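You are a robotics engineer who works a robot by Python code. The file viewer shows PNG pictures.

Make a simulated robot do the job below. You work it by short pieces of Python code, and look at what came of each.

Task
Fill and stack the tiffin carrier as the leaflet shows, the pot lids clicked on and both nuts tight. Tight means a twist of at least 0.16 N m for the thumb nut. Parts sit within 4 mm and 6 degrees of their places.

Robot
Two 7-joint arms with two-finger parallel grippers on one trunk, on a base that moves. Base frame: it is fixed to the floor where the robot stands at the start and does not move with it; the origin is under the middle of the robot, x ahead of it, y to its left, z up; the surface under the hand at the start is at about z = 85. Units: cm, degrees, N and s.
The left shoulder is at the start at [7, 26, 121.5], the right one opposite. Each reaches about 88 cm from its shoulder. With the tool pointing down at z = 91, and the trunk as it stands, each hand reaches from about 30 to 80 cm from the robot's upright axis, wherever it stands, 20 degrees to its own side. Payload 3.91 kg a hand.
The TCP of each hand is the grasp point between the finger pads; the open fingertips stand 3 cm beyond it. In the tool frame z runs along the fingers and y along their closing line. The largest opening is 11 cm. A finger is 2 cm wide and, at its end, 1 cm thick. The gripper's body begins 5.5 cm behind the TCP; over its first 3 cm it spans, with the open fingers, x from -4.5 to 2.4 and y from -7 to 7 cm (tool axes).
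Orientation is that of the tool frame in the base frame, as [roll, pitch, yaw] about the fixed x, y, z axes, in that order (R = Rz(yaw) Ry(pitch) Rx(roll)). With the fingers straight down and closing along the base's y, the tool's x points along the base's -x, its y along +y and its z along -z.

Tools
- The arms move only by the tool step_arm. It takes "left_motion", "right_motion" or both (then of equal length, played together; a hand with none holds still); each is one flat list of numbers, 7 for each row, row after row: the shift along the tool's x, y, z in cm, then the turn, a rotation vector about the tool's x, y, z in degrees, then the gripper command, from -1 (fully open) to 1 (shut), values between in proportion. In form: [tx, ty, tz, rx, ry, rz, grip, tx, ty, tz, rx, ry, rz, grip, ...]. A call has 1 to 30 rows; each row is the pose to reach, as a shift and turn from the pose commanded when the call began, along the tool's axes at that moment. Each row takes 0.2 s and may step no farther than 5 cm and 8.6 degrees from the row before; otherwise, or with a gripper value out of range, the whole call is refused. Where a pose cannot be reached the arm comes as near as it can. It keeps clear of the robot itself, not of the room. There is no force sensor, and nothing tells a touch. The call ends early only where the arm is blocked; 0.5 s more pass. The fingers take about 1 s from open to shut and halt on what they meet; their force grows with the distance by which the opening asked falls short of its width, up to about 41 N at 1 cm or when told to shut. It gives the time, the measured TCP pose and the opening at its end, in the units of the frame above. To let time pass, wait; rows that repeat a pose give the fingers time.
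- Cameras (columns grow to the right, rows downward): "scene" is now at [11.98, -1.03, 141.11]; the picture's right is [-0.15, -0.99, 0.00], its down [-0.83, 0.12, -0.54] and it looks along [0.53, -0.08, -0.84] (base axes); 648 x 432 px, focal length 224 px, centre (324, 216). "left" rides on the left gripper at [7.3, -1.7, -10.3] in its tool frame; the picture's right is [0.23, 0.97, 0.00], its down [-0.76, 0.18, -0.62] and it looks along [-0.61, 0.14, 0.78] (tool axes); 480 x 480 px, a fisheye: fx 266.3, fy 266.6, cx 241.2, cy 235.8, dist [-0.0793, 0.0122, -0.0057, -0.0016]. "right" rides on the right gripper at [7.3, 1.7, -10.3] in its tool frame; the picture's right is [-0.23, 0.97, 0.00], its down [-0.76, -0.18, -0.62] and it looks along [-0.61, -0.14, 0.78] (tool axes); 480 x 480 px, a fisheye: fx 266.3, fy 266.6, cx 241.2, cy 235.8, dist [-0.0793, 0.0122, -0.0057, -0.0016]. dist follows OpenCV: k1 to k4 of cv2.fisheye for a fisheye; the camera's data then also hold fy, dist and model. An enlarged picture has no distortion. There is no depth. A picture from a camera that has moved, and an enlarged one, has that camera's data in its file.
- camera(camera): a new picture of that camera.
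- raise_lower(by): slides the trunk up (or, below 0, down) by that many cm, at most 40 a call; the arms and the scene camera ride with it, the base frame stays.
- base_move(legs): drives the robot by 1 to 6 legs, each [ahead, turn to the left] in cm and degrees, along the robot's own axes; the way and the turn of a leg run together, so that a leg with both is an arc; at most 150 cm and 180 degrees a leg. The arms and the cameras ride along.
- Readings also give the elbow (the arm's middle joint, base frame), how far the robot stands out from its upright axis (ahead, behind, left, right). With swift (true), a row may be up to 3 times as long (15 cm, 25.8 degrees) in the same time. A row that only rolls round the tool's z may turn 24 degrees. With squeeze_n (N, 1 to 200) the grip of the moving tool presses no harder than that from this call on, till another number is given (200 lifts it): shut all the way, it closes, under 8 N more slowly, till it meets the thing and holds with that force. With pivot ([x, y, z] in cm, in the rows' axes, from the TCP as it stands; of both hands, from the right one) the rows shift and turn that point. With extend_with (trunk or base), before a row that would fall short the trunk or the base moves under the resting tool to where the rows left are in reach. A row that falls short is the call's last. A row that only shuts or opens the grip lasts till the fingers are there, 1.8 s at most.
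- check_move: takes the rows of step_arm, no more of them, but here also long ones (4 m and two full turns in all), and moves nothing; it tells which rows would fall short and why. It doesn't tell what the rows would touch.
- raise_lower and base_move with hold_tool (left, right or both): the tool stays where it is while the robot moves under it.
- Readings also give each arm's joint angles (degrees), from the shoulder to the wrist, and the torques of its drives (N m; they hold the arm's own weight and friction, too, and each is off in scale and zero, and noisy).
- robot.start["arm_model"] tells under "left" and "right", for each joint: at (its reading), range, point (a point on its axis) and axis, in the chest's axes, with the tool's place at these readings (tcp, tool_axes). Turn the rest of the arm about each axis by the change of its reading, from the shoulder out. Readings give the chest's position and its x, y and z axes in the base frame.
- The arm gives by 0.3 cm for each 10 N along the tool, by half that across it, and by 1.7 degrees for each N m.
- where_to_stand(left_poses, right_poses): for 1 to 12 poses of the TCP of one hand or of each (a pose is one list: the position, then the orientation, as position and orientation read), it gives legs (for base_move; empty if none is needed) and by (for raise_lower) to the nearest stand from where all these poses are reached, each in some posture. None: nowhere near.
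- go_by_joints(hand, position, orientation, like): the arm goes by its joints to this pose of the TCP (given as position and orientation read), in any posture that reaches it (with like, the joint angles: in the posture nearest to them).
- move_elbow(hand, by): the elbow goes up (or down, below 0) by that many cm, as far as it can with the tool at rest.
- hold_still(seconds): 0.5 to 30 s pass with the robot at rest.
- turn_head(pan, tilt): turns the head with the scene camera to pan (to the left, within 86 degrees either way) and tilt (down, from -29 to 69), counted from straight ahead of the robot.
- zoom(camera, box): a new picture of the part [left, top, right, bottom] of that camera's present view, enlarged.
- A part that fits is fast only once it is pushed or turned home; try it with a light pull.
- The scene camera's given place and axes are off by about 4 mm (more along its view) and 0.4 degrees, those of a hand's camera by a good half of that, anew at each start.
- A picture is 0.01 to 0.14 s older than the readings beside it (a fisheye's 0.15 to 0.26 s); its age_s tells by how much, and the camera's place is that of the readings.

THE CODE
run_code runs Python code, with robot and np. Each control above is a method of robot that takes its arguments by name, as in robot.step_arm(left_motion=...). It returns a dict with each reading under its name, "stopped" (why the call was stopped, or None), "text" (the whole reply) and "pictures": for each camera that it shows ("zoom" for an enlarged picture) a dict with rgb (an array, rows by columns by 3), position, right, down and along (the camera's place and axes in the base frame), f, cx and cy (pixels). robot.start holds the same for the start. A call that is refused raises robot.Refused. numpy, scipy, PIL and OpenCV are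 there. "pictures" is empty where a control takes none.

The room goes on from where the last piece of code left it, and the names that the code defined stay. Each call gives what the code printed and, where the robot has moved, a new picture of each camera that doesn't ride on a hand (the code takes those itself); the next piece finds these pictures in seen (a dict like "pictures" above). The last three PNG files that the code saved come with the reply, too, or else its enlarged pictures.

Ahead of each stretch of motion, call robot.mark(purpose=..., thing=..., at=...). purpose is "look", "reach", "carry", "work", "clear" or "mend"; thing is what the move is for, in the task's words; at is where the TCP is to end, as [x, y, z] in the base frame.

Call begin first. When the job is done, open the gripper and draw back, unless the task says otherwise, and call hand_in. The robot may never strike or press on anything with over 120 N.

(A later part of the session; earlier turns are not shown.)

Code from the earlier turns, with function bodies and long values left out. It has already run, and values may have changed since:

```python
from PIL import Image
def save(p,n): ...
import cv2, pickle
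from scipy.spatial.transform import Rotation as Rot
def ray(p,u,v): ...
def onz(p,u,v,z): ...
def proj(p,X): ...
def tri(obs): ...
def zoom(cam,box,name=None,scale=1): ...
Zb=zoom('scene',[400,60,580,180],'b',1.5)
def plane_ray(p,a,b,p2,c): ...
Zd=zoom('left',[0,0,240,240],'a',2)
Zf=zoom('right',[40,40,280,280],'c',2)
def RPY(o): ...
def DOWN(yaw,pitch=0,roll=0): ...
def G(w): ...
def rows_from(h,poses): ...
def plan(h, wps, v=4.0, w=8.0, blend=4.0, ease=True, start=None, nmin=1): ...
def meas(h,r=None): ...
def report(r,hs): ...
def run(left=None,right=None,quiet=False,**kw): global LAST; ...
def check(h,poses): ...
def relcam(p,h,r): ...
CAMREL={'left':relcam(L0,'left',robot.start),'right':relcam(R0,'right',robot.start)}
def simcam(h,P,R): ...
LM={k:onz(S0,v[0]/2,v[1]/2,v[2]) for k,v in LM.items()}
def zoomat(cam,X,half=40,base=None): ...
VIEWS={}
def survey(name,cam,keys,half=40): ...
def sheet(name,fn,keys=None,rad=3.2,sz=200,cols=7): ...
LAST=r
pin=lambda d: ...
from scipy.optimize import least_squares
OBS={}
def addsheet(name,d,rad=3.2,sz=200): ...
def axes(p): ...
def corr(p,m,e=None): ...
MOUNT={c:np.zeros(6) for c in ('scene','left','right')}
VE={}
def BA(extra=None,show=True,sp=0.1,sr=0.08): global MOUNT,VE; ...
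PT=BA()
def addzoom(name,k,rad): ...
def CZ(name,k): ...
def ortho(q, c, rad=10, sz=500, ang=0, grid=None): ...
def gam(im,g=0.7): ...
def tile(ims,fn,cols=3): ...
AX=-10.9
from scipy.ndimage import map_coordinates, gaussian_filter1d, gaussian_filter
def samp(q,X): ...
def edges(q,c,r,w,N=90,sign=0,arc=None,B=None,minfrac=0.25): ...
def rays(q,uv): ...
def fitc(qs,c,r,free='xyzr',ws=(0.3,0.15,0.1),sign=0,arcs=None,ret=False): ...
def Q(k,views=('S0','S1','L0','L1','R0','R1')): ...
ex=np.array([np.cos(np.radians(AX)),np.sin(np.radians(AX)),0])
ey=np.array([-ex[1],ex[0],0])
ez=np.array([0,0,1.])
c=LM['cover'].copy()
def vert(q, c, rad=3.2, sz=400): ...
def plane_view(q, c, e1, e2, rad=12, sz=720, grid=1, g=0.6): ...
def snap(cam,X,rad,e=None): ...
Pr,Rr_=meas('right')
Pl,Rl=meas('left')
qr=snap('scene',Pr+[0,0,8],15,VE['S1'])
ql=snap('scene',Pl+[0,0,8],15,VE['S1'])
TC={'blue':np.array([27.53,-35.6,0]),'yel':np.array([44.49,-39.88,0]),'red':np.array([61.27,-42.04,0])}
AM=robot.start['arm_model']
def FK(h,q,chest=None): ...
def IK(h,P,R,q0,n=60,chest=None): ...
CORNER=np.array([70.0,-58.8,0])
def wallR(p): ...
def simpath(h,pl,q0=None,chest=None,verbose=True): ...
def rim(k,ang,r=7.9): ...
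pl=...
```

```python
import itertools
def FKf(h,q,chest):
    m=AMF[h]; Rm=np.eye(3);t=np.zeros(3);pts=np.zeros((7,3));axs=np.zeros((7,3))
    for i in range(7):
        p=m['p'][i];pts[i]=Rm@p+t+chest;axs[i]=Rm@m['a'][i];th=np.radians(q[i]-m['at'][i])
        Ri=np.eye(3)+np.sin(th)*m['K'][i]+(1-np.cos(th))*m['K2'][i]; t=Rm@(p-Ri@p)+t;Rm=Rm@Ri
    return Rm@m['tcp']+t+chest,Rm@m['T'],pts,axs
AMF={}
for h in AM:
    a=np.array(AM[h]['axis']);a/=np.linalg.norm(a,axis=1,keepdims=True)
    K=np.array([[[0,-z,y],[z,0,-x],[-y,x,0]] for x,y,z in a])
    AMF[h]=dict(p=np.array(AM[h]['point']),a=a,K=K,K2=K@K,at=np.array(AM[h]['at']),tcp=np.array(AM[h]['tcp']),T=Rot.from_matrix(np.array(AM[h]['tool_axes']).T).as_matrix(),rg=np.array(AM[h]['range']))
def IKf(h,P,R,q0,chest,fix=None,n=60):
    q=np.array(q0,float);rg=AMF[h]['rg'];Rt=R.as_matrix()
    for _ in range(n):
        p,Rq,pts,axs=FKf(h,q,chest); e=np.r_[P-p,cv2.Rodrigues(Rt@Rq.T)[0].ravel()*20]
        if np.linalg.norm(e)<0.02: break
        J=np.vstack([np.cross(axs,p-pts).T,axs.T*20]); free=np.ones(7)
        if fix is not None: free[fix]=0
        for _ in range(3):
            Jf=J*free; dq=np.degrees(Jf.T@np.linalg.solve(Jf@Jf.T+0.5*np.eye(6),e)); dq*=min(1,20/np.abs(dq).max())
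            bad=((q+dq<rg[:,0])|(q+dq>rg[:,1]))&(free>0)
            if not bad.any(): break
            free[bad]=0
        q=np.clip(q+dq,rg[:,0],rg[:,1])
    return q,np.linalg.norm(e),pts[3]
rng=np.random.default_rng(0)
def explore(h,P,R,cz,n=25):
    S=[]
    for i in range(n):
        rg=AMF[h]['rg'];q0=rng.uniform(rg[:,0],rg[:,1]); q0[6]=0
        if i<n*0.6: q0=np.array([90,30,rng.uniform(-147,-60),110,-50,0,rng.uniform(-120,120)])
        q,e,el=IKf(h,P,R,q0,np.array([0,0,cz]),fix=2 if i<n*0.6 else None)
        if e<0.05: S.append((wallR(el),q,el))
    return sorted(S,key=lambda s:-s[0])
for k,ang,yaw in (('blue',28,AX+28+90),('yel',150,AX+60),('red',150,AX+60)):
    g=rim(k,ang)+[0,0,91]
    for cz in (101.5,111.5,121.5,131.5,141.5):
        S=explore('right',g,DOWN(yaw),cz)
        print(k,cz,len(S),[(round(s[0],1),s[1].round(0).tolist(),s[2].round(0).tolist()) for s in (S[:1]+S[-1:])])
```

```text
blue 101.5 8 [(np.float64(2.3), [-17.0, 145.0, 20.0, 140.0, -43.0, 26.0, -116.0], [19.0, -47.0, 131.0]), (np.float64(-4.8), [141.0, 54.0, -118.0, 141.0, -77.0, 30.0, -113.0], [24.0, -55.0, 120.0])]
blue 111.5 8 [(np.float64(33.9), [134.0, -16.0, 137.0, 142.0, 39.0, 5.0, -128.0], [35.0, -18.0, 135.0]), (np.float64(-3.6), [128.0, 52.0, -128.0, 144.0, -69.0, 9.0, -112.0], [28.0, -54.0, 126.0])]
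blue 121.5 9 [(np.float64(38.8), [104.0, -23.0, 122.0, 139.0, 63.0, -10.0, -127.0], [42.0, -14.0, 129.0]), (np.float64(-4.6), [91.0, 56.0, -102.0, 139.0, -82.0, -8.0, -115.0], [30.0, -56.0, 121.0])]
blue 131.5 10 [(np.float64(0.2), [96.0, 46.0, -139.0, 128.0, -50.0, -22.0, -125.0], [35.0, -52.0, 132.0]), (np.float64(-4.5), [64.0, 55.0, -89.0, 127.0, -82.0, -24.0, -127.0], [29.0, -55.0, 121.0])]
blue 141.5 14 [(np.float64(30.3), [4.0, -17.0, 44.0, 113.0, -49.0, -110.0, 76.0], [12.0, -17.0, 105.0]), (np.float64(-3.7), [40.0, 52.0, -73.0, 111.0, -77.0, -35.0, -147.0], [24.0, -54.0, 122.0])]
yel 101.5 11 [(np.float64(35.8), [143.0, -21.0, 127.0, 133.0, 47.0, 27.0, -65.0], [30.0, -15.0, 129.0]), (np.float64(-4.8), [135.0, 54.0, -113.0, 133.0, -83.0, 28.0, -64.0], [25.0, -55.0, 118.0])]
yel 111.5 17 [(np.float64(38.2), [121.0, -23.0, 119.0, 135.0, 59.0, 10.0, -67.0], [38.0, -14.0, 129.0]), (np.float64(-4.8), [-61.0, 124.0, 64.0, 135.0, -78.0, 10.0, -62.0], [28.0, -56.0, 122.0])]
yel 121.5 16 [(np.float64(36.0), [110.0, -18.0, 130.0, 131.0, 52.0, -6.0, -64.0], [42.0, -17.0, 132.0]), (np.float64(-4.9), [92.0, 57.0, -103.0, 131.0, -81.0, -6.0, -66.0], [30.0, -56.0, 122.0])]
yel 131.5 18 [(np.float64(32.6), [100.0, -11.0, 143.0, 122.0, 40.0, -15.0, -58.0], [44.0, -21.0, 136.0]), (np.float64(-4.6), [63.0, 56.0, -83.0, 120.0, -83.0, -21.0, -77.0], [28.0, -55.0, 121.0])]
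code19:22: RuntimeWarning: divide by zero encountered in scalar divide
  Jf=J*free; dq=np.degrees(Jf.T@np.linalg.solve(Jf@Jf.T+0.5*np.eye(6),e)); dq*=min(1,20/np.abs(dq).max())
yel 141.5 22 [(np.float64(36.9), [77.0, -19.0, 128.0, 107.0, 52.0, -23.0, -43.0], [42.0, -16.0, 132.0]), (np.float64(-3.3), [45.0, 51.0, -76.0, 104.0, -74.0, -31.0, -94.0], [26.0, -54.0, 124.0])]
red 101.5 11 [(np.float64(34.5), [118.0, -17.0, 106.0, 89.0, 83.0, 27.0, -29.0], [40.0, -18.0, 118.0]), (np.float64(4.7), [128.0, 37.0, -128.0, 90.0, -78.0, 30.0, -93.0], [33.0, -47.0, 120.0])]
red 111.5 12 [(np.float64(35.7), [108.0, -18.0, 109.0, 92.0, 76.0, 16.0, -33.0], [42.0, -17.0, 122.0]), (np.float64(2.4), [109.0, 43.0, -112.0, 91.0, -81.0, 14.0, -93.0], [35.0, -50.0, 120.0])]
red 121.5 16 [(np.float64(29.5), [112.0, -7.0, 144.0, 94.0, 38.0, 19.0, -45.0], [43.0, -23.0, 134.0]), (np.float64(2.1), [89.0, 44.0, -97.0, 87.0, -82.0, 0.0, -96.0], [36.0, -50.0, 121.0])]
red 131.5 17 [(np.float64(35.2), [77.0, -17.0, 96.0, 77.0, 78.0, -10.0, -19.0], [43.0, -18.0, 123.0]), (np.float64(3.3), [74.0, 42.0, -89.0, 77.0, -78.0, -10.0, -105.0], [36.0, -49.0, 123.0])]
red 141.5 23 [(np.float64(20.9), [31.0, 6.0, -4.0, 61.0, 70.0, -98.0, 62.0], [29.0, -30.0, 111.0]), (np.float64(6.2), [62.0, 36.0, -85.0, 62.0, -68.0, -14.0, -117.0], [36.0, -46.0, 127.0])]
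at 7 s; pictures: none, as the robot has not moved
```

```python
import warnings; warnings.simplefilter('ignore')
def family(h,P,R,stand,cz,q3s=(-147,-130,-115,-100,-85,-70)):
    x,y,hd=stand; Rz=Rot.from_euler('z',hd,degrees=True); o=np.array([x,y,0.])
    Pl=Rz.inv().apply(P-o);Rl=Rz.inv()*R;out=[]
    for q3 in q3s:
        for q7 in (-90,60):
            q,e,el=IKf(h,Pl,Rl,[90,30,q3,100,-50,0,q7],np.array([0,0,cz]),fix=2,n=30)
            if e<0.05: out.append((q3,round(float(wallR(Rz.apply(el)+o)),1),q.round(0)));break
    return out
KP=[('blue',rim('blue',28)+[0,0,91],AX+118),('blueUp',rim('blue',28)+[0,0,100],AX+118),('yel',rim('yel',150)+[0,0,91],AX+60),('red',rim('red',150)+[0,0,91],AX+60),('cover',np.array([65.2,-17.9,90.3]),AX+90),('bar',np.array([57,-28,92]),AX+180),('nutR',np.array([26.2,-20.2,89.6]),AX+90),('top',np.array([30,-2,112]),AX+60)]
for stand in ((0,10,-11),(0,15,-11),(0,20,-11),(3,20,0),(0,20,-25),(2,25,-11)):
  for cz in (131.5,):
    print(stand,cz,[(n,[f[1] for f in family('right',P,DOWN(yw),stand,cz)]) for n,P,yw in KP])
```

```text
(0, 10, -11) 131.5 [('blue', [4.5, 1.7, 0.3, -0.4, -0.5]), ('blueUp', [3.4, 0.7, -0.6, -1.2]), ('yel', [5.6, 2.8, 1.4, 0.7, 0.6]), ('red', [16.1, 14.6, 13.9, 13.7, 13.8, 14.2]), ('cover', []), ('bar', [21.4, 19.3, 18.3, 17.9, 18.0]), ('nutR', [15.0, 10.3, 7.9]), ('top', [43.6, 35.5, 30.8, 28.3])]
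(0, 15, -11) 131.5 [('blue', [6.4, 4.1, 3.0, 2.5, 2.4]), ('blueUp', [5.2, 3.0, 2.0, 1.6]), ('yel', [7.9, 5.5, 4.4, 3.8, 3.7]), ('red', [19.6, 18.8, 18.8, 19.2, 19.7, 20.0]), ('cover', []), ('bar', [23.8, 22.2, 21.5, 21.4, 21.5]), ('nutR', [12.9, 9.3, 7.5, 6.6]), ('top', [41.3, 33.9, 29.7, 27.5])]
(0, 20, -11) 131.5 [('blue', [9.2, 7.4, 6.5]), ('blueUp', [7.9, 6.2, 5.5, 5.1]), ('yel', [10.9, 9.0, 8.0, 7.6, 7.6, 7.9]), ('red', [24.1, 25.4]), ('cover', []), ('bar', [26.9, 26.0, 25.9, 26.1, 26.6, 27.0]), ('nutR', [12.3, 9.5, 8.3, 7.7, 7.6]), ('top', [38.4, 31.9])]
(3, 20, 0) 131.5 [('blue', [6.1, 5.6, 5.4, 5.3, 5.2]), ('blueUp', [4.5, 4.4, 4.4, 4.4, 4.3, 4.3]), ('yel', [7.5, 6.8, 6.4, 6.2, 6.1, 6.0]), ('red', [18.5, 17.1, 16.3, 16.0, 15.9, 16.2]), ('cover', [33.4, 31.7, 30.9, 30.5, 30.6, 30.9]), ('bar', [22.0, 19.9, 18.8, 18.3, 18.1]), ('nutR', [9.6, 8.3, 7.6, 7.3, 7.0, 6.9]), ('top', [])]
(0, 20, -25) 131.5 [('blue', [13.0, 10.4]), ('blueUp', [12.4, 9.6, 8.2]), ('yel', [14.8, 12.5, 11.4, 10.9, 11.0]), ('red', []), ('cover', []), ('bar', []), ('nutR', [15.2, 11.4, 9.6, 9.0]), ('top', [41.6, 33.2, 28.1, 25.3])]
(2, 25, -11) 131.5 [('blue', [12.0]), ('blueUp', [10.7]), ('yel', [13.8, 12.3, 11.6, 11.2, 11.2, 11.5]), ('red', [27.7]), ('cover', []), ('bar', [29.0, 28.3, 28.2, 28.6, 29.1, 29.5]), ('nutR', [12.5, 10.8, 10.0, 9.7, 9.6, 9.9]), ('top', [])]
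at 7 s; pictures: none, as the robot has not moved
```

```python
robot.mark(purpose='look',thing='room to the left of the table',at=[68,12,127])
r=robot.turn_head(pan=70,tilt=35); LAST=r
p=r['pictures'].get('scene') or robot.camera(camera='scene')['pictures']['scene']; SL=p
Image.fromarray(p['rgb']).resize((1296,864),Image.LANCZOS).save('a.png')
print({k:v for k,v in p.items() if k!='rgb'})
Image.fromarray(gam(VIEWS['R1']['base']['rgb'])).resize((960,960),Image.LANCZOS).save('b.png')
```

```text
{'position': array([  8.08,   8.35, 154.16]), 'right': array([ 0.94, -0.34, -0.  ]), 'down': array([-0.2 , -0.54, -0.82]), 'along': array([ 0.28,  0.77, -0.57]), 'f': 223.7, 'cx': 324.0, 'cy': 216.0, 'age_s': 0.045}
at 9 s; pictures: scene, a.png, b.png
```

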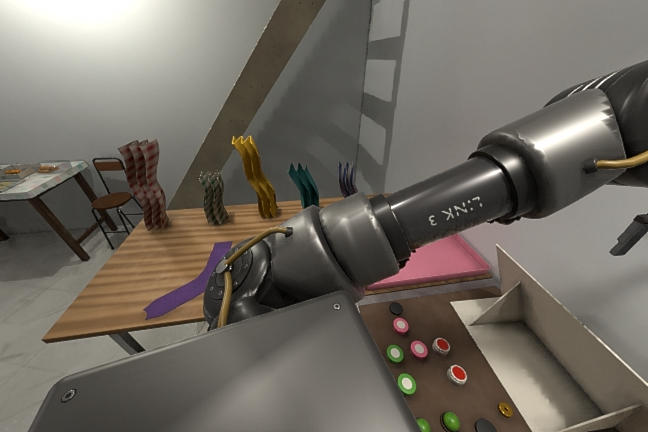

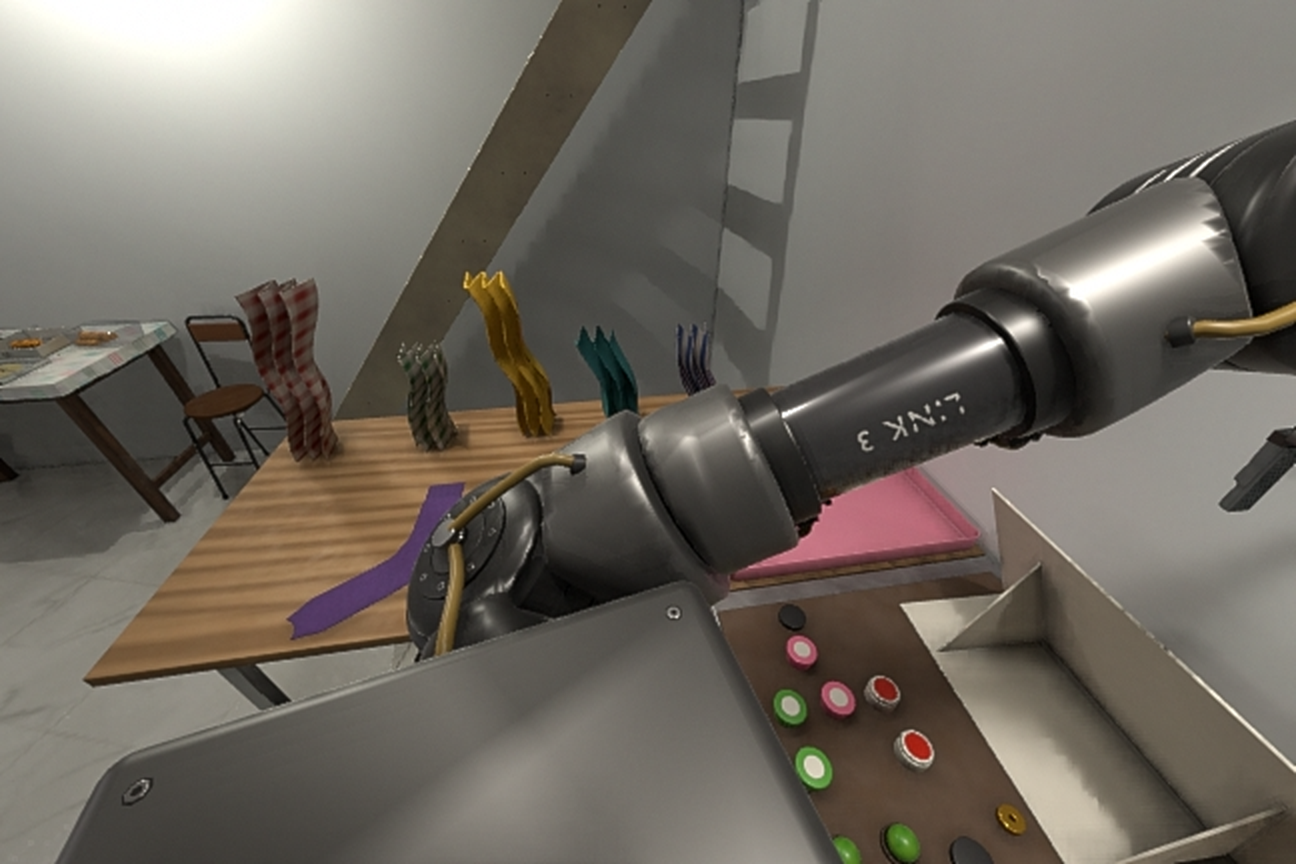

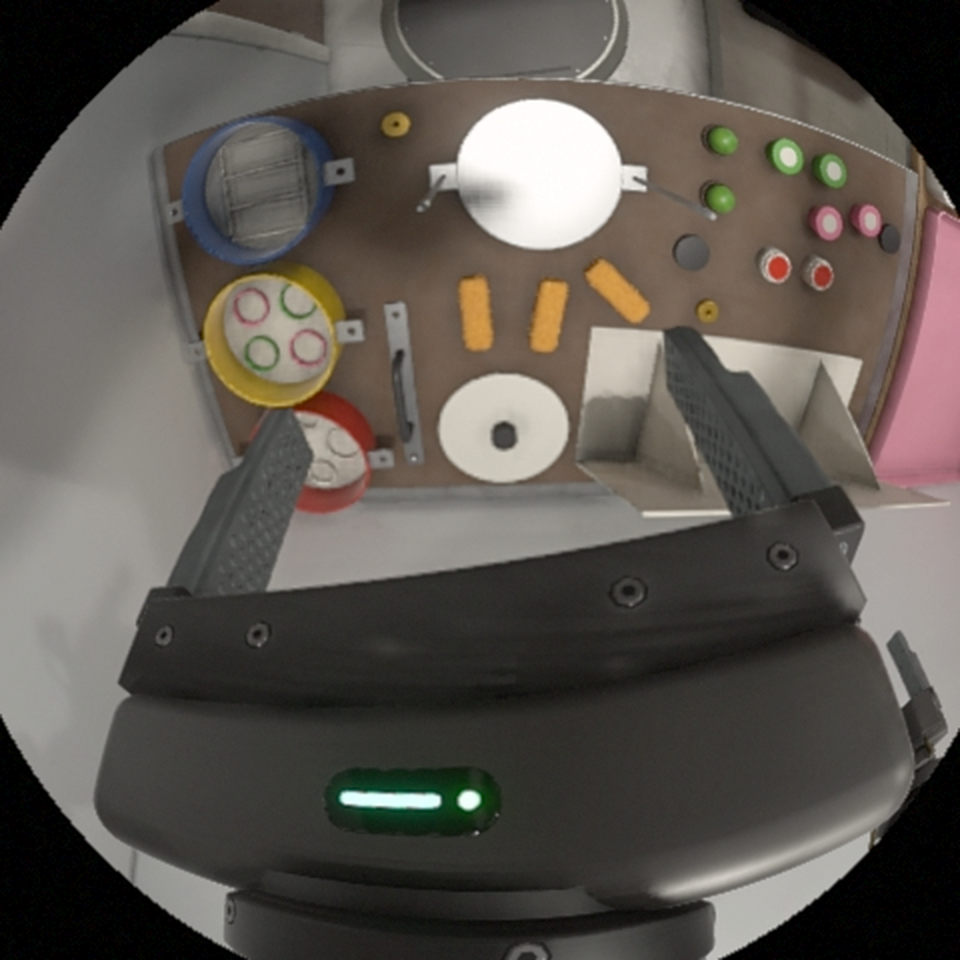

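```python
cS=corr(SL,MOUNT['scene']);cL=CZ('L0',None);cR=CZ('R0',None);cR1=CZ('R1',None)
for uv in ((85,682),(408,640),(985,552)): print('side table',onz(cS,uv[0]/2,uv[1]/2,85),onz(cS,uv[0]/2,uv[1]/2,80))
print('leg',onz(cS,222/2,670/2,80))
for uv in ((640,182),(738,5),(738,72),(760,130),(850,210)): print('floor L0',onz(cL,uv[0]/2,uv[1]/2,0),onz(cL,uv[0]/2,uv[1]/2,20))
for uv in ((725,92),(724,10)): print('floor R0',onz(cR,uv[0]/2,uv[1]/2,0),onz(cR,uv[0]/2,uv[1]/2,20))
Zf_=corr(Zf,MOUNT['right']);Zd_=corr(Zd,MOUNT['left']);Zb_=corr(Zb,MOUNT['scene'])
for uv in ((685,410),(692,455),(675,370),(590,0)): X=onz(Zf_,uv[0]/2,uv[1]/2,0);print('wall foot R',X,wallR(X))
for uv in ((650,390),(650,262)): X=onz(Zd_,uv[0]/2,uv[1]/2,0);print('wall foot L',X,wallR(X))
X=plane_ray(Zb_,(315/1.5,448/1.5),(600/1.5,2/1.5),Zd_,(100/2,915/2));print('corner',X,wallR(X))
X=onz(Zf_,388/2,483/2,86.2);print('table corner',X,wallR(X))
def leftfam(P,yaws,stand,cz): return sum(len(family('left',P,DOWN(y),stand,cz,(-140,-115,-90))) for y in yaws)
KP=[('blue',rim('blue',28)+[0,0,91],AX+118),('blueUp',rim('blue',28)+[0,0,99],AX+118),('yel',rim('yel',150)+[0,0,91],AX+60),('yelUp',rim('yel',150)+[0,0,99],AX+60),('red',rim('red',150)+[0,0,91],AX+60),('cover',np.array([65.2,-17.9,90.3]),AX+90),('nutR',np.array([26.2,-20.2,89.6]),AX+90),('topN',np.array([29.2,-2.3,112]),AX+60),('topF',np.array([42.7,-5.2,112]),AX+118)]
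for stand in ((4,22,-11),(4,22,-22),(6,26,-15),(8,28,-25),(5,22,-35),(7,22,-25)):
  for cz in (121.5,131.5):
    o=[]
    for n,P,yw in KP:
        f=[x[1] for x in family('right',P,DOWN(yw),stand,cz,(-147,-120,-90))]; o.append(f"{n}:{(max(f),min(f)) if f else '-'}")
    print(stand,cz,' '.join(o))
```

```text
side table [-58.95  66.75  85.  ] [-63.79  71.01  80.  ]
side table [-14.49  57.61  85.  ] [-16.12  61.21  80.  ]
side table [89.33 39.08 85.  ] [95.21 41.33 80.  ]
leg [-44.14  65.91  80.  ]
floor L0 [31.44 52.83  0.  ] [31.02 46.58 20.  ]
floor L0 [-36.17  64.85   0.  ] [-26.18  56.75  20.  ]
floor L0 [-12.21  69.38   0.  ] [-5.91 60.59 20.  ]
floor L0 [ 1.9  80.18  0.  ] [ 6.03 69.72 20.  ]
floor L0 [  8.5  118.56   0.  ] [ 11.62 102.2   20.  ]
floor R0 [24.51 52.02  0.  ] [25.14 42.26 20.  ]
floor R0 [-2.93 58.91  0.  ] [ 1.88 48.1  20.  ]
wall foot R [ -3.05 -45.72   0.  ] -0.9711204832125481
wall foot R [  3.62 -47.64   0.  ] -1.5894888265091602
wall foot R [ -8.65 -44.94   0.  ] -1.25909131096985
wall foot R [-44.81 -38.71   0.  ] -1.980945933555478
wall foot L [ 11.89 -49.18   0.  ] -1.5398992589442673
wall foot L [ -2.8  -46.77   0.  ] -1.9566086812724668
corner [ 69.61 -59.41  95.56] -0.6775986035063577
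table corner [ 15.88 -49.03  86.2 ] -0.6384190666558152
(4, 22, -11) 121.5 blue:(7.6, 6.1) blueUp:(7.5, 7.5) yel:(9.2, 7.4) yelUp:(9.1, 7.4) red:(20.9, 19.4) cover:(35.4, 34.7) nutR:- topN:- topF:(33.4, 26.4)
(4, 22, -11) 131.5 blue:(8.9, 8.9) blueUp:(7.8, 5.9) yel:(10.6, 7.9) yelUp:(9.4, 7.1) red:(22.4, 21.6) cover:(37.2, 37.2) nutR:(11.1, 7.8) topN:- topF:(33.7, 26.4)
(4, 22, -22) 121.5 blue:(10.9, 7.9) blueUp:(11.3, 8.1) yel:(12.6, 9.5) yelUp:(13.0, 9.6) red:(25.8, 25.8) cover:- nutR:(13.0, 8.9) topN:(39.5, 23.5) topF:(37.5, 29.0)
(4, 22, -22) 131.5 blue:(11.6, 11.6) blueUp:(11.0, 8.0) yel:(13.4, 9.8) yelUp:(12.7, 9.6) red:- cover:- nutR:(13.3, 8.7) topN:(40.6, 29.5) topF:(37.0, 28.2)
(6, 26, -15) 121.5 blue:- blueUp:(11.1, 11.1) yel:(12.7, 10.9) yelUp:(12.8, 10.9) red:(24.7, 24.4) cover:(38.1, 37.7) nutR:(11.1, 9.5) topN:- topF:(34.5, 27.4)
(6, 26, -15) 131.5 blue:- blueUp:- yel:(13.8, 11.4) yelUp:(12.8, 10.5) red:(29.8, 26.4) cover:(39.9, 39.9) nutR:(12.2, 9.9) topN:- topF:(34.1, 26.9)
(8, 28, -25) 121.5 blue:- blueUp:- yel:(16.6, 14.1) yelUp:(17.1, 14.3) red:- cover:- nutR:(14.1, 11.5) topN:- topF:(38.3, 30.0)
(8, 28, -25) 131.5 blue:(13.0, 13.0) blueUp:- yel:(17.3, 14.7) yelUp:(16.6, 14.2) red:- cover:- nutR:(14.6, 12.0) topN:- topF:(37.1, 28.7)
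(5, 22, -35) 121.5 blue:(15.2, 15.2) blueUp:(16.1, 11.5) yel:(16.9, 13.2) yelUp:(17.6, 13.5) red:- cover:- nutR:(17.0, 10.9) topN:(45.1, 24.3) topF:(42.0, 32.6)
(5, 22, -35) 131.5 blue:(15.3, 15.3) blueUp:(15.1, 15.1) yel:(17.1, 13.7) yelUp:(16.8, 13.2) red:- cover:- nutR:(16.2, 11.2) topN:(44.8, 24.2) topF:(40.9, 31.0)
(7, 22, -25) 121.5 blue:(10.7, 7.6) blueUp:(11.3, 7.9) yel:(12.4, 9.1) yelUp:(12.9, 9.4) red:(25.8, 24.3) cover:- nutR:(12.8, 8.7) topN:(41.3, 29.4) topF:(38.6, 29.2)
(7, 22, -25) 131.5 blue:(11.3, 11.3) blueUp:(10.7, 7.7) yel:(12.9, 9.4) yelUp:(12.4, 9.2) red:(26.4, 26.4) cover:- nutR:(12.9, 8.6) topN:- topF:(38.0, 28.3)
at 9 s; pictures: none, as the robot has not moved
```

```python
CORNER=np.array([69.6,-59.5,0])
def fam(h,P,yw,stand,cz,q3s=(-147,-120,-90,-65)):
    R=yw if isinstance(yw,Rot) else DOWN(yw)
    f=[x[1] for x in family(h,P,R,stand,cz,q3s)]; return (max(f),min(f),len(f)) if f else '-'
for stand in ((0,0,0),(-8,0,0),(-8,2,-11),(-4,8,-11),(0,12,-15)):
  for cz in (121.5,131.5,142):
    o=[]
    for n,h,k,ang in (('blueL','left','blue',35),('yelF','right','yel',35),('redN','right','red',145),('redF','right','red',35)):
        o.append(f"{n}:{fam(h,rim(k,ang)+[0,0,91],AX+ang+90 if ang<90 else AX+ang-90,stand,cz)}/{fam(h,rim(k,ang)+[0,0,99],AX+ang+90 if ang<90 else AX+ang-90,stand,cz)}")
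    print(stand,cz,' '.join(o))
```

```text
(0, 0, 0) 121.5 blueL:-/- yelF:(5.8, 1.8, 2)/(5.2, 1.4, 2) redN:(8.6, 4.7, 2)/(8.0, 4.3, 2) redF:(18.2, 18.2, 1)/(18.2, 18.2, 1)
(0, 0, 0) 131.5 blueL:-/- yelF:(7.5, 1.6, 3)/(6.1, 2.0, 2) redN:(10.2, 4.7, 3)/(8.8, 4.9, 2) redF:(21.5, 21.5, 1)/(18.4, 18.4, 1)
(0, 0, 0) 142 blueL:-/- yelF:(10.3, 6.1, 2)/(8.0, 2.0, 3) redN:(12.9, 7.9, 4)/(10.7, 5.3, 3) redF:-/-
(-8, 0, 0) 121.5 blueL:-/- yelF:(9.5, 6.1, 2)/(9.1, 5.8, 2) redN:(12.8, 10.4, 2)/(12.5, 10.2, 2) redF:-/-
(-8, 0, 0) 131.5 blueL:-/- yelF:(11.1, 7.8, 2)/(9.8, 6.3, 2) redN:(14.4, 12.4, 4)/(13.0, 10.7, 2) redF:-/-
(-8, 0, 0) 142 blueL:-/- yelF:(14.0, 11.2, 3)/(11.7, 8.5, 2) redN:(18.0, 18.0, 1)/(15.0, 13.5, 4) redF:-/-
(-8, 2, -11) 121.5 blueL:-/- yelF:(13.5, 13.5, 1)/(13.4, 13.4, 1) redN:(17.8, 17.8, 1)/(17.7, 17.7, 1) redF:-/-
(-8, 2, -11) 131.5 blueL:-/- yelF:(15.0, 14.6, 3)/(13.6, 13.6, 1) redN:-/(18.0, 18.0, 1) redF:-/-
(-8, 2, -11) 142 blueL:-/- yelF:(20.0, 20.0, 1)/(17.1, 15.4, 3) redN:-/- redF:-/-
(-4, 8, -11) 121.5 blueL:-/- yelF:(14.1, 14.1, 1)/(14.0, 14.0, 1) redN:(17.7, 16.7, 2)/(17.7, 16.7, 2) redF:-/-
(-4, 8, -11) 131.5 blueL:-/- yelF:(15.4, 12.7, 2)/(14.2, 14.2, 1) redN:(20.6, 19.3, 2)/(17.9, 17.1, 2) redF:-/-
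(-4, 8, -11) 142 blueL:-/- yelF:(18.7, 18.7, 1)/(15.9, 13.7, 3) redN:-/(20.2, 20.2, 1) redF:-/-
(0, 12, -15) 121.5 blueL:-/- yelF:(15.3, 15.3, 1)/(15.3, 15.3, 1) redN:(18.7, 17.2, 2)/(18.8, 17.2, 2) redF:-/-
(0, 12, -15) 131.5 blueL:-/- yelF:(16.4, 13.5, 2)/(15.4, 15.4, 1) redN:(22.9, 20.1, 4)/(18.9, 17.5, 2) redF:-/-
(0, 12, -15) 142 blueL:-/- yelF:(20.8, 19.2, 4)/(16.9, 14.4, 3) redN:-/(21.9, 20.9, 2) redF:-/-
at 9 s; pictures: none, as the robot has not moved
```

```python
BC=np.array([35.15,-7.52,0])
def crim(ang,r=7.9): return BC+r*(np.cos(np.radians(ang))*ex+np.sin(np.radians(ang))*ey)
Z=lambda z:np.array([0,0,z],float)
def famf(h,P,yw,stand,cz):
    R=yw if isinstance(yw,Rot) else DOWN(yw)
    f=family(h,P,R,stand,cz,(-147,-135,-120,-105,-90,-75,-60))
    if not f: return '-'
    return f"({max(x[1] for x in f)},{min(x[1] for x in f)},{len(f)})" if h=='right' and min(x[1] for x in f)<14 else f"{len(f)}"
for stand in ((0,16,-20),(3,18,-25),(0,20,-20),(3,20,-20),(-4,16,-20),(4,17,-30)):
  for cz in (123,131.5,140):
    o=[]
    for n,h,P,yw in (('blue','right',rim('blue',30)+Z(91),AX+120),('blueUp','right',rim('blue',30)+Z(98),AX+120),('yelF','right',rim('yel',30)+Z(91),AX+120),('redN','right',rim('red',150)+Z(91),AX+60),('cover','right',np.array([65.2,-17.9,90.3]),DOWN(AX,-20)*Rot.from_euler('z',180,degrees=True)),('topF','right',crim(30)+Z(112),AX+120),('topN','right',crim(150)+Z(112),AX+60),('rodR','right',np.array([33.3,-17.1,110]),AX+90),
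       ('g1','left',np.array([35.8,27.5,90]),AX-90),('g1up','left',np.array([35.8,22,104]),AX-90),('Lcar','left',BC-3*ey+Z(97),AX-90),('LcarUp','left',BC-3*ey+Z(113),AX-90),('rodL','left',np.array([37,2.1,110]),AX-90)):
        o.append(f"{n}:{famf(h,P,yw,stand,cz)}")
    print(stand,cz,' '.join(o))
```

```text
(0, 16, -20) 123 blue:(9.4,4.5,4) blueUp:(9.5,4.4,4) yelF:3 redN:1 cover:7 topF:4 topN:5 rodR:(22.9,13.0,4) g1:- g1up:- Lcar:1 LcarUp:2 rodL:5
(0, 16, -20) 131.5 blue:(10.1,5.3,5) blueUp:(9.5,4.6,4) yelF:2 redN:- cover:7 topF:4 topN:5 rodR:(22.3,12.6,4) g1:3 g1up:- Lcar:1 LcarUp:1 rodL:3
(0, 16, -20) 140 blue:(11.7,8.1,3) blueUp:(10.3,5.7,4) yelF:- redN:- cover:- topF:4 topN:4 rodR:(21.7,12.6,4) g1:4 g1up:3 Lcar:1 LcarUp:1 rodL:3
(3, 18, -25) 123 blue:(10.8,5.9,4) blueUp:(11.1,5.8,4) yelF:3 redN:1 cover:7 topF:4 topN:5 rodR:(24.3,13.7,4) g1:- g1up:- Lcar:1 LcarUp:2 rodL:5
(3, 18, -25) 131.5 blue:(11.2,7.5,3) blueUp:(10.8,6.0,4) yelF:2 redN:- cover:7 topF:4 topN:5 rodR:(23.2,13.1,4) g1:3 g1up:- Lcar:1 LcarUp:2 rodL:3
(3, 18, -25) 140 blue:(12.7,9.3,3) blueUp:(11.4,7.8,3) yelF:- redN:- cover:- topF:4 topN:4 rodR:(22.2,12.9,4) g1:4 g1up:1 Lcar:1 LcarUp:1 rodL:3
(0, 20, -20) 123 blue:(11.5,7.4,4) blueUp:(11.6,7.3,4) yelF:1 redN:- cover:7 topF:4 topN:5 rodR:4 g1:2 g1up:3 Lcar:- LcarUp:- rodL:4
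(0, 20, -20) 131.5 blue:(12.3,9.0,3) blueUp:(11.6,7.5,4) yelF:1 redN:- cover:6 topF:4 topN:5 rodR:(21.8,13.5,4) g1:3 g1up:4 Lcar:- LcarUp:- rodL:3
(0, 20, -20) 140 blue:(14.1,10.7,4) blueUp:(12.5,10.7,2) yelF:- redN:- cover:- topF:4 topN:4 rodR:(21.3,13.5,4) g1:4 g1up:4 Lcar:- LcarUp:- rodL:3
(3, 20, -20) 123 blue:(10.2,6.4,4) blueUp:(10.3,6.3,4) yelF:2 redN:2 cover:7 topF:4 topN:5 rodR:(22.0,13.4,4) g1:- g1up:- Lcar:- LcarUp:- rodL:4
(3, 20, -20) 131.5 blue:(11.0,7.9,3) blueUp:(10.3,6.4,5) yelF:5 redN:1 cover:7 topF:4 topN:4 rodR:(21.1,12.9,4) g1:3 g1up:- Lcar:- LcarUp:- rodL:3
(3, 20, -20) 140 blue:(12.8,9.5,4) blueUp:(11.2,8.2,3) yelF:1 redN:- cover:6 topF:4 topN:4 rodR:(20.5,12.8,4) g1:4 g1up:3 Lcar:- LcarUp:- rodL:2
(-4, 16, -20) 123 blue:(11.2,6.1,4) blueUp:(11.3,5.9,4) yelF:1 redN:- cover:1 topF:4 topN:5 rodR:4 g1:4 g1up:4 Lcar:2 LcarUp:2 rodL:4
(-4, 16, -20) 131.5 blue:(11.9,7.1,4) blueUp:(11.2,6.2,4) yelF:- redN:- cover:- topF:4 topN:5 rodR:(22.9,13.5,4) g1:4 g1up:4 Lcar:2 LcarUp:2 rodL:4
(-4, 16, -20) 140 blue:(13.5,9.6,4) blueUp:(12.1,8.3,3) yelF:- redN:- cover:- topF:4 topN:4 rodR:(22.4,13.4,4) g1:5 g1up:4 Lcar:3 LcarUp:2 rodL:4
(4, 17, -30) 123 blue:(11.6,6.0,4) blueUp:(12.2,6.0,4) yelF:3 redN:- cover:7 topF:4 topN:5 rodR:4 g1:- g1up:- Lcar:2 LcarUp:4 rodL:5
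(4, 17, -30) 131.5 blue:(11.8,7.7,3) blueUp:(11.6,6.1,4) yelF:1 redN:- cover:4 topF:4 topN:4 rodR:(25.0,13.4,4) g1:- g1up:- Lcar:2 LcarUp:2 rodL:4
(4, 17, -30) 140 blue:(13.0,9.7,3) blueUp:(11.9,7.9,3) yelF:- redN:- cover:- topF:4 topN:3 rodR:(23.6,13.1,4) g1:4 g1up:- Lcar:2 LcarUp:2 rodL:4
at 9 s; pictures: none, as the robot has not moved
```

```python
def arc(st,d,th):
    x,y,h=st;n=50
    for i in range(n): a=np.radians(h+th*(i+.5)/n);x+=d/n*np.cos(a);y+=d/n*np.sin(a)
    return (round(x,1),round(y,1),h+th)
for d,th in ((-15,-10),(-15,-20),(-20,-10),(-20,-20),(-24,-12),(-24,-20),(-28,-10)):
  stand=arc((0,0,0),d,th)
  for cz in (123,131.5,140):
    o=[]
    for n,h,P,yw in (('blue','right',rim('blue',30)+Z(91),AX+120),('blueUp','right',rim('blue',30)+Z(98),AX+120),('mid','right',np.array([39,-25,111.]),AX+120),('topF','right',crim(30)+Z(112),AX+120),('lowF','right',crim(30)+Z(91.5),AX+120),('yelN','right',rim('yel',150)+Z(91),AX+60),('yelNup','right',rim('yel',150)+Z(98),AX+60)):
        o.append(f"{n}:{famf(h,P,yw,stand,cz)}")
    print(d,th,stand,cz,' '.join(o))
```

```text
-15 -10 (np.float64(-14.9), np.float64(1.3), -10) 123 blue:(7.8,1.4,4) blueUp:(7.6,1.1,4) mid:(16.1,11.4,3) topF:3 lowF:4 yelN:(8.6,3.0,4) yelNup:(8.3,2.7,4)
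-15 -10 (np.float64(-14.9), np.float64(1.3), -10) 131.5 blue:(8.7,2.1,5) blueUp:(7.9,1.5,4) mid:(15.8,9.4,4) topF:4 lowF:6 yelN:(9.5,4.0,5) yelNup:(8.7,3.2,4)
-15 -10 (np.float64(-14.9), np.float64(1.3), -10) 140 blue:(10.1,4.1,5) blueUp:(8.9,2.3,5) mid:(16.0,9.4,4) topF:4 lowF:- yelN:(11.2,6.7,7) yelNup:(9.7,4.4,5)
-15 -20 (np.float64(-14.7), np.float64(2.6), -20) 123 blue:(10.6,4.5,4) blueUp:(10.7,4.3,4) mid:3 topF:- lowF:- yelN:(11.6,7.2,4) yelNup:(11.6,6.9,4)
-15 -20 (np.float64(-14.7), np.float64(2.6), -20) 131.5 blue:(11.1,5.6,5) blueUp:(10.6,4.7,4) mid:(18.5,13.0,4) topF:- lowF:- yelN:(12.3,9.1,5) yelNup:(11.6,7.4,4)
-15 -20 (np.float64(-14.7), np.float64(2.6), -20) 140 blue:(12.4,8.8,5) blueUp:(11.2,6.2,4) mid:(18.2,12.9,4) topF:- lowF:- yelN:(14.5,13.6,7) yelNup:(12.5,9.6,6)
-20 -10 (np.float64(-19.9), np.float64(1.7), -10) 123 blue:(9.8,4.5,4) blueUp:(9.5,4.1,4) mid:3 topF:- lowF:- yelN:(11.0,7.3,4) yelNup:(10.7,6.9,4)
-20 -10 (np.float64(-19.9), np.float64(1.7), -10) 131.5 blue:(10.7,5.6,5) blueUp:(9.9,4.6,4) mid:(17.3,13.1,4) topF:1 lowF:- yelN:(12.1,9.2,6) yelNup:(11.1,7.5,4)
-20 -10 (np.float64(-19.9), np.float64(1.7), -10) 140 blue:(12.4,9.1,4) blueUp:(10.9,6.0,5) mid:(17.4,13.0,4) topF:- lowF:- yelN:(15.4,13.8,7) yelNup:(12.4,9.7,6)
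-20 -20 (np.float64(-19.6), np.float64(3.5), -20) 123 blue:(12.9,9.3,4) blueUp:(12.8,8.9,4) mid:2 topF:- lowF:- yelN:4 yelNup:3
-20 -20 (np.float64(-19.6), np.float64(3.5), -20) 131.5 blue:(13.7,11.6,4) blueUp:(13.0,10.0,3) mid:3 topF:- lowF:- yelN:2 yelNup:3
-20 -20 (np.float64(-19.6), np.float64(3.5), -20) 140 blue:3 blueUp:(14.0,12.2,6) mid:3 topF:- lowF:- yelN:- yelNup:1
-24 -12 (np.float64(-23.8), np.float64(2.5), -12) 123 blue:(12.4,9.2,4) blueUp:(12.1,8.8,4) mid:2 topF:- lowF:- yelN:3 yelNup:3
-24 -12 (np.float64(-23.8), np.float64(2.5), -12) 131.5 blue:(13.4,11.6,4) blueUp:(12.5,9.9,3) mid:3 topF:- lowF:- yelN:1 yelNup:3
-24 -12 (np.float64(-23.8), np.float64(2.5), -12) 140 blue:2 blueUp:(13.8,12.2,5) mid:3 topF:- lowF:- yelN:- yelNup:1
-24 -20 (np.float64(-23.5), np.float64(4.1), -20) 123 blue:3 blueUp:2 mid:- topF:- lowF:- yelN:- yelNup:-
-24 -20 (np.float64(-23.5), np.float64(4.1), -20) 131.5 blue:1 blueUp:3 mid:- topF:- lowF:- yelN:- yelNup:-
-24 -20 (np.float64(-23.5), np.float64(4.1), -20) 140 blue:- blueUp:1 mid:- topF:- lowF:- yelN:- yelNup:-
-28 -10 (np.float64(-27.9), np.float64(2.4), -10) 123 blue:(14.3,13.9,2) blueUp:(14.0,13.4,2) mid:- topF:- lowF:- yelN:- yelNup:-
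-28 -10 (np.float64(-27.9), np.float64(2.4), -10) 131.5 blue:2 blueUp:3 mid:- topF:- lowF:- yelN:- yelNup:-
-28 -10 (np.float64(-27.9), np.float64(2.4), -10) 140 blue:- blueUp:2 mid:- topF:- lowF:- yelN:- yelNup:-
at 9 s; pictures: none, as the robot has not moved
```

```python
RAD=dict(g1=1.2,g2=1.2,p1=1.2,p2=1.2,pot1=1.55,pot2=1.55,nutL=.32,nutR=.32,blueL=.45,blueR=.45,yelL=.45,yelR=.45,redL=.45,redR=.45,barF=.42,barN=.42,knob=1.59,lid1=2.12,lid2=2.12,rodLt=.2,rodRt=.2)
LM['knob']=np.array([65.2,-17.87,88.9]);LM['lid2']=np.array([46.32,7.55,87.07]);LM['lid1']=np.array([44.97,39.67,87.03]);LM['nutL']=np.array([53.56,8.82,87.55])
def detect(q,c,r,search=0.5,N=48,arc=None):
    step=min(0.03,r/12); R_=search+r+4*step; n=int(R_/step); g=np.arange(-n,n+1)*step
    X=np.asarray(c,float)+g[:,None,None]*np.array([1.,0,0])+g[None,:,None]*np.array([0,1.,0])
    I,ok=samp(q,X); I=np.sqrt(I+4); s=max(1.0,0.025/step)
    gx=gaussian_filter(I,(s,s,0),order=(1,0,0));gy=gaussian_filter(I,(s,s,0),order=(0,1,0))
    m=int(search/step); sc=np.zeros((2*m+1,2*m+1))
    for a in (np.linspace(0,2*np.pi,N,endpoint=False) if arc is None else np.radians(np.linspace(*arc,N))):
        i=n+int(round(r*np.cos(a)/step));j=n+int(round(r*np.sin(a)/step)); sl=(slice(i-m,i+m+1),slice(j-m,j+m+1))
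        gr=np.linalg.norm(gx[sl]*np.cos(a)+gy[sl]*np.sin(a),axis=2);gt=np.linalg.norm(-gx[sl]*np.sin(a)+gy[sl]*np.cos(a),axis=2)
        sc+=np.sqrt(np.maximum(gr-gt,0))*ok[sl]
    i,j=np.unravel_index(sc.argmax(),sc.shape); c2=np.asarray(c,float)+[(i-m)*step,(j-m)*step,0]
    w=min(0.12,r*0.35)
    x,info=fitc([q],c2,r,'xy',ws=(w,w*.7),arcs=[arc] if arc else None)
    return x[:3],round(float(sc.max()/N),2),info
def mark_img(q,c,r,rad=None,sz=200,label=''):
    rad=rad or max(1.2,r*1.6); im=gam(ortho(q,c,rad,sz,AX))
    for a in np.linspace(0,2*np.pi,16,endpoint=False): cv2.circle(im,(int(sz/2+r*np.cos(a)*sz/2/rad),int(sz/2+r*np.sin(a)*sz/2/rad)),1,(0,255,255),-1)
    cv2.putText(im,label,(3,14),0,0.45,(255,255,0),1); return im
# refine the hand-marked observations by circle fits
ch=[]
for (v,k) in list(OBS):
    if k.startswith('lime') or k in('rodLb','rodRb'):
        if k.startswith('lime'): del OBS[(v,k)]
        continue
    z,u,w=OBS[(v,k)]; q=CZ(v,k); c0=onz(q,u,w,LM[k][2])
    try: c,s,info=detect(q,c0,RAD[k],0.12 if k not in('knob','lid2') else .2)
    except Exception as e: continue
    if info[0]>60 and info[1]<0.035: OBS[(v,k)]=(z,*proj(q,c)); ch.append(np.linalg.norm(c-c0))
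print(len(ch),np.mean(ch),np.max(ch))
PT=BA(); LM.update(PT)
FING={}
def fingers(h,name):
    P,R=meas(h); w=LAST[h+'_opening']; b=robot.camera(camera=h)['pictures'][h]; out=[]
    for s in (-1,1):
        u,v=proj(b,P+R.apply([0,s*(w/2+.3),2]))
        out.append(robot.zoom(camera=h,box=[int(u-40),int(v-40),int(u+40),int(v+40)])['pictures']['zoom'])
    FING[name]=(h,w,P,R,out); return out
ims=[]
for h in ('left','right'):
    for z in fingers(h,h+'11'): ims.append(cv2.resize(gam(z['rgb'],.6),(720,720),interpolation=cv2.INTER_CUBIC))
tile(ims,'a',2)
```

```text
98 0.0354507998138043 0.17580019738351796
scene [ 0.13  0.34 -0.29 -0.51  0.16 -0.23] [0.17 0.19 0.29 0.13 0.12 0.15]
left [-0.01  0.09 -0.04  0.24  0.15 -0.09] [0.1  0.16 0.22 0.11 0.11 0.13]
right [ 0.07 -0.15 -0.2  -0.09 -0.1   0.03] [0.17 0.16 0.24 0.12 0.12 0.14]
L0 [ 0.03 -0.    0.1   0.01 -0.01 -0.01] rms 0.014 {}
L1 [ 0.02 -0.01 -0.08  0.   -0.03  0.03] rms 0.017 {}
R0 [ 0.02 -0.01  0.   -0.05 -0.05 -0.05] rms 0.011 {}
R1 [-0.04  0.03 -0.01  0.04  0.04  0.04] rms 0.019 {}
S0 [ 0.   -0.01 -0.   -0.    0.01 -0.  ] rms 0.011 {}
S1 [-0.02  0.   -0.   -0.    0.    0.01] rms 0.01 {}
barF [ 66.58 -29.9   86.69] [0.21 0.26 0.37]
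barN [ 47.37 -26.21  86.67] [0.14 0.23 0.33]
blueL [ 29.4  -25.91  91.07] [0.18 0.23 0.31]
blueR [ 25.7  -45.12  91.05] [0.22 0.33 0.32]
g1 [35.77 27.49 89.01] [0.12 0.13 0.33]
g2 [34.45 20.62 89.02] [0.12 0.11 0.32]
knob [ 65.18 -17.81  88.99] [0.34 0.2  0.51]
lid2 [46.31  7.56 87.22] [0.14 0.09 0.38]
nutL [53.52  8.81 87.71] [0.11 0.09 0.34]
nutR [ 26.22 -20.15  87.67] [0.18 0.2  0.33]
p1 [42.01 33.59 89.  ] [0.11 0.15 0.33]
p2 [42.64 26.17 89.01] [0.1  0.12 0.33]
pot1 [49.49 24.84 89.01] [0.1  0.11 0.33]
pot2 [48.18 17.98 89.  ] [0.09 0.09 0.32]
redL [ 63.11 -32.36  91.09] [0.2  0.27 0.35]
redR [ 59.47 -51.61  91.04] [0.71 0.8  0.84]
rodLb [36.99  2.13 86.91] [0.12 0.11 0.33]
rodLt [ 36.99   2.12 107.43] [0.11 0.1  0.26]
rodRb [ 33.3  -17.09  87.1 ] [0.16 0.18 0.35]
rodRt [ 33.35 -17.12 107.38] [0.15 0.18 0.28]
yelL [ 46.34 -30.19  91.08] [0.15 0.24 0.31]
yelR [ 42.65 -49.39  91.08] [0.19 0.35 0.32]
at 9 s; pictures: a.png
```

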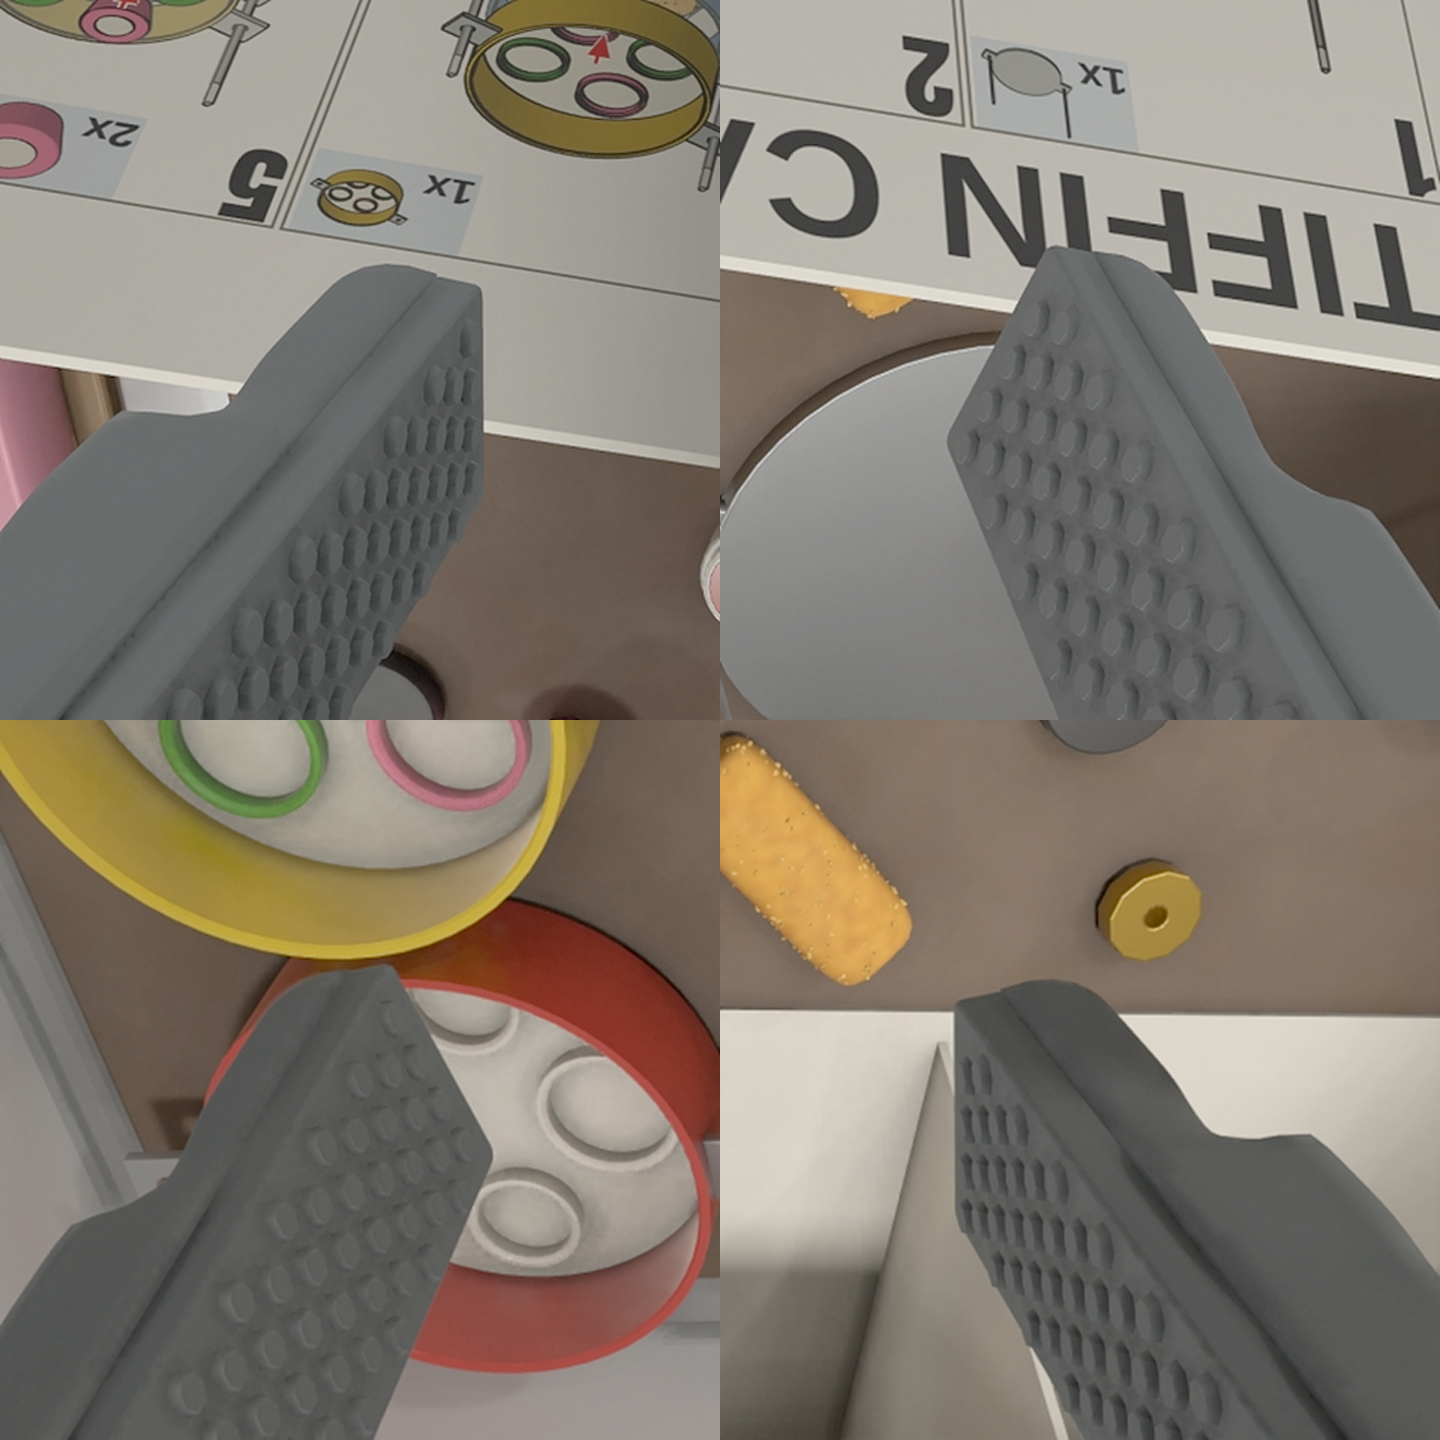

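```python
def nomcam(h):
    s=-1 if h=='left' else 1
    A=np.stack([CAMREL[h][k] for k in ('right','down','along')],1);U,_,Vt=np.linalg.svd(A);A=U@Vt
    return np.array([7.3,1.7*s,-10.3]),A
# nominal axes are mirror images of each other: average them over all readings
As=[]
for n in ('L0','L1','R0','R1'):
    V=VIEWS[n];h=V['cam'];c=relcam(V['base'],h,V['reading']); print(n,c['position'],np.round(c['along'],4).tolist(),np.round(c['right'],4).tolist())
FO=[]  # hand, zoom, u,v, side, xsign, opening
def addf(name,pts,sc=1.5):
    h,w,P,R,zs=FING[name]
    for (i,sx,u,v) in pts: FO.append((h,zs[i],u/sc,v/sc,(-1,1)[i],sx,w))
addf('left11',[(0,1,481,289),(0,-1,483,500),(1,1,332,247),(1,-1,228,442)])
addf('right11',[(0,1,388,245),(0,-1,493,437),(1,1,235,282),(1,-1,238,508)])
def toolcam(h,z,m=None):
    p,A=nomcam(h); q=dict(z); q.update(position=p,right=A[:,0],down=A[:,1],along=A[:,2]); return corr(q,MOUNT[h] if m is None else m)
for h,z,u,v,s,sx,w in FO:
    o,d=ray(toolcam(h,z),u,v); print(h,s,sx,'on z=3',o+d*(3-o[2])/d[2],'on y',o+d*(s*w/2-o[1])/d[1])
```

```text
L0 [  7.46  -1.56 -10.33] [-0.6082, 0.1402, 0.7813] [0.2255, 0.9743, 0.0007]
L1 [  7.16  -1.48 -10.41] [-0.6074, 0.1422, 0.7815] [0.227, 0.9739, -0.0009]
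R0 [  7.24   1.83 -10.46] [-0.6069, -0.1398, 0.7823] [-0.2278, 0.9737, -0.0027]
R1 [  7.23   1.73 -10.42] [-0.6083, -0.1413, 0.7811] [-0.2289, 0.9735, -0.0023]
left -1 1 on z=3 [ 0.73 -5.79  3.  ] on y [ 1.19 -5.5   2.06]
left -1 -1 on z=3 [-1.25 -5.79  3.  ] on y [-0.64 -5.5   2.05]
left 1 1 on z=3 [0.71 5.61 3.  ] on y [0.81 5.5  2.79]
left 1 -1 on z=3 [-1.25  5.61  3.  ] on y [-1.12  5.5   2.8 ]
right -1 1 on z=3 [ 0.97 -5.79  3.  ] on y [ 1.2  -5.52  2.53]
right -1 -1 on z=3 [-1.01 -5.8   3.  ] on y [-0.7  -5.52  2.51]
right 1 1 on z=3 [0.95 5.55 3.  ] on y [0.99 5.52 2.91]
right 1 -1 on z=3 [-1.13  5.56  3.  ] on y [-1.04  5.52  2.86]
at 9 s; pictures: none, as the robot has not moved
```

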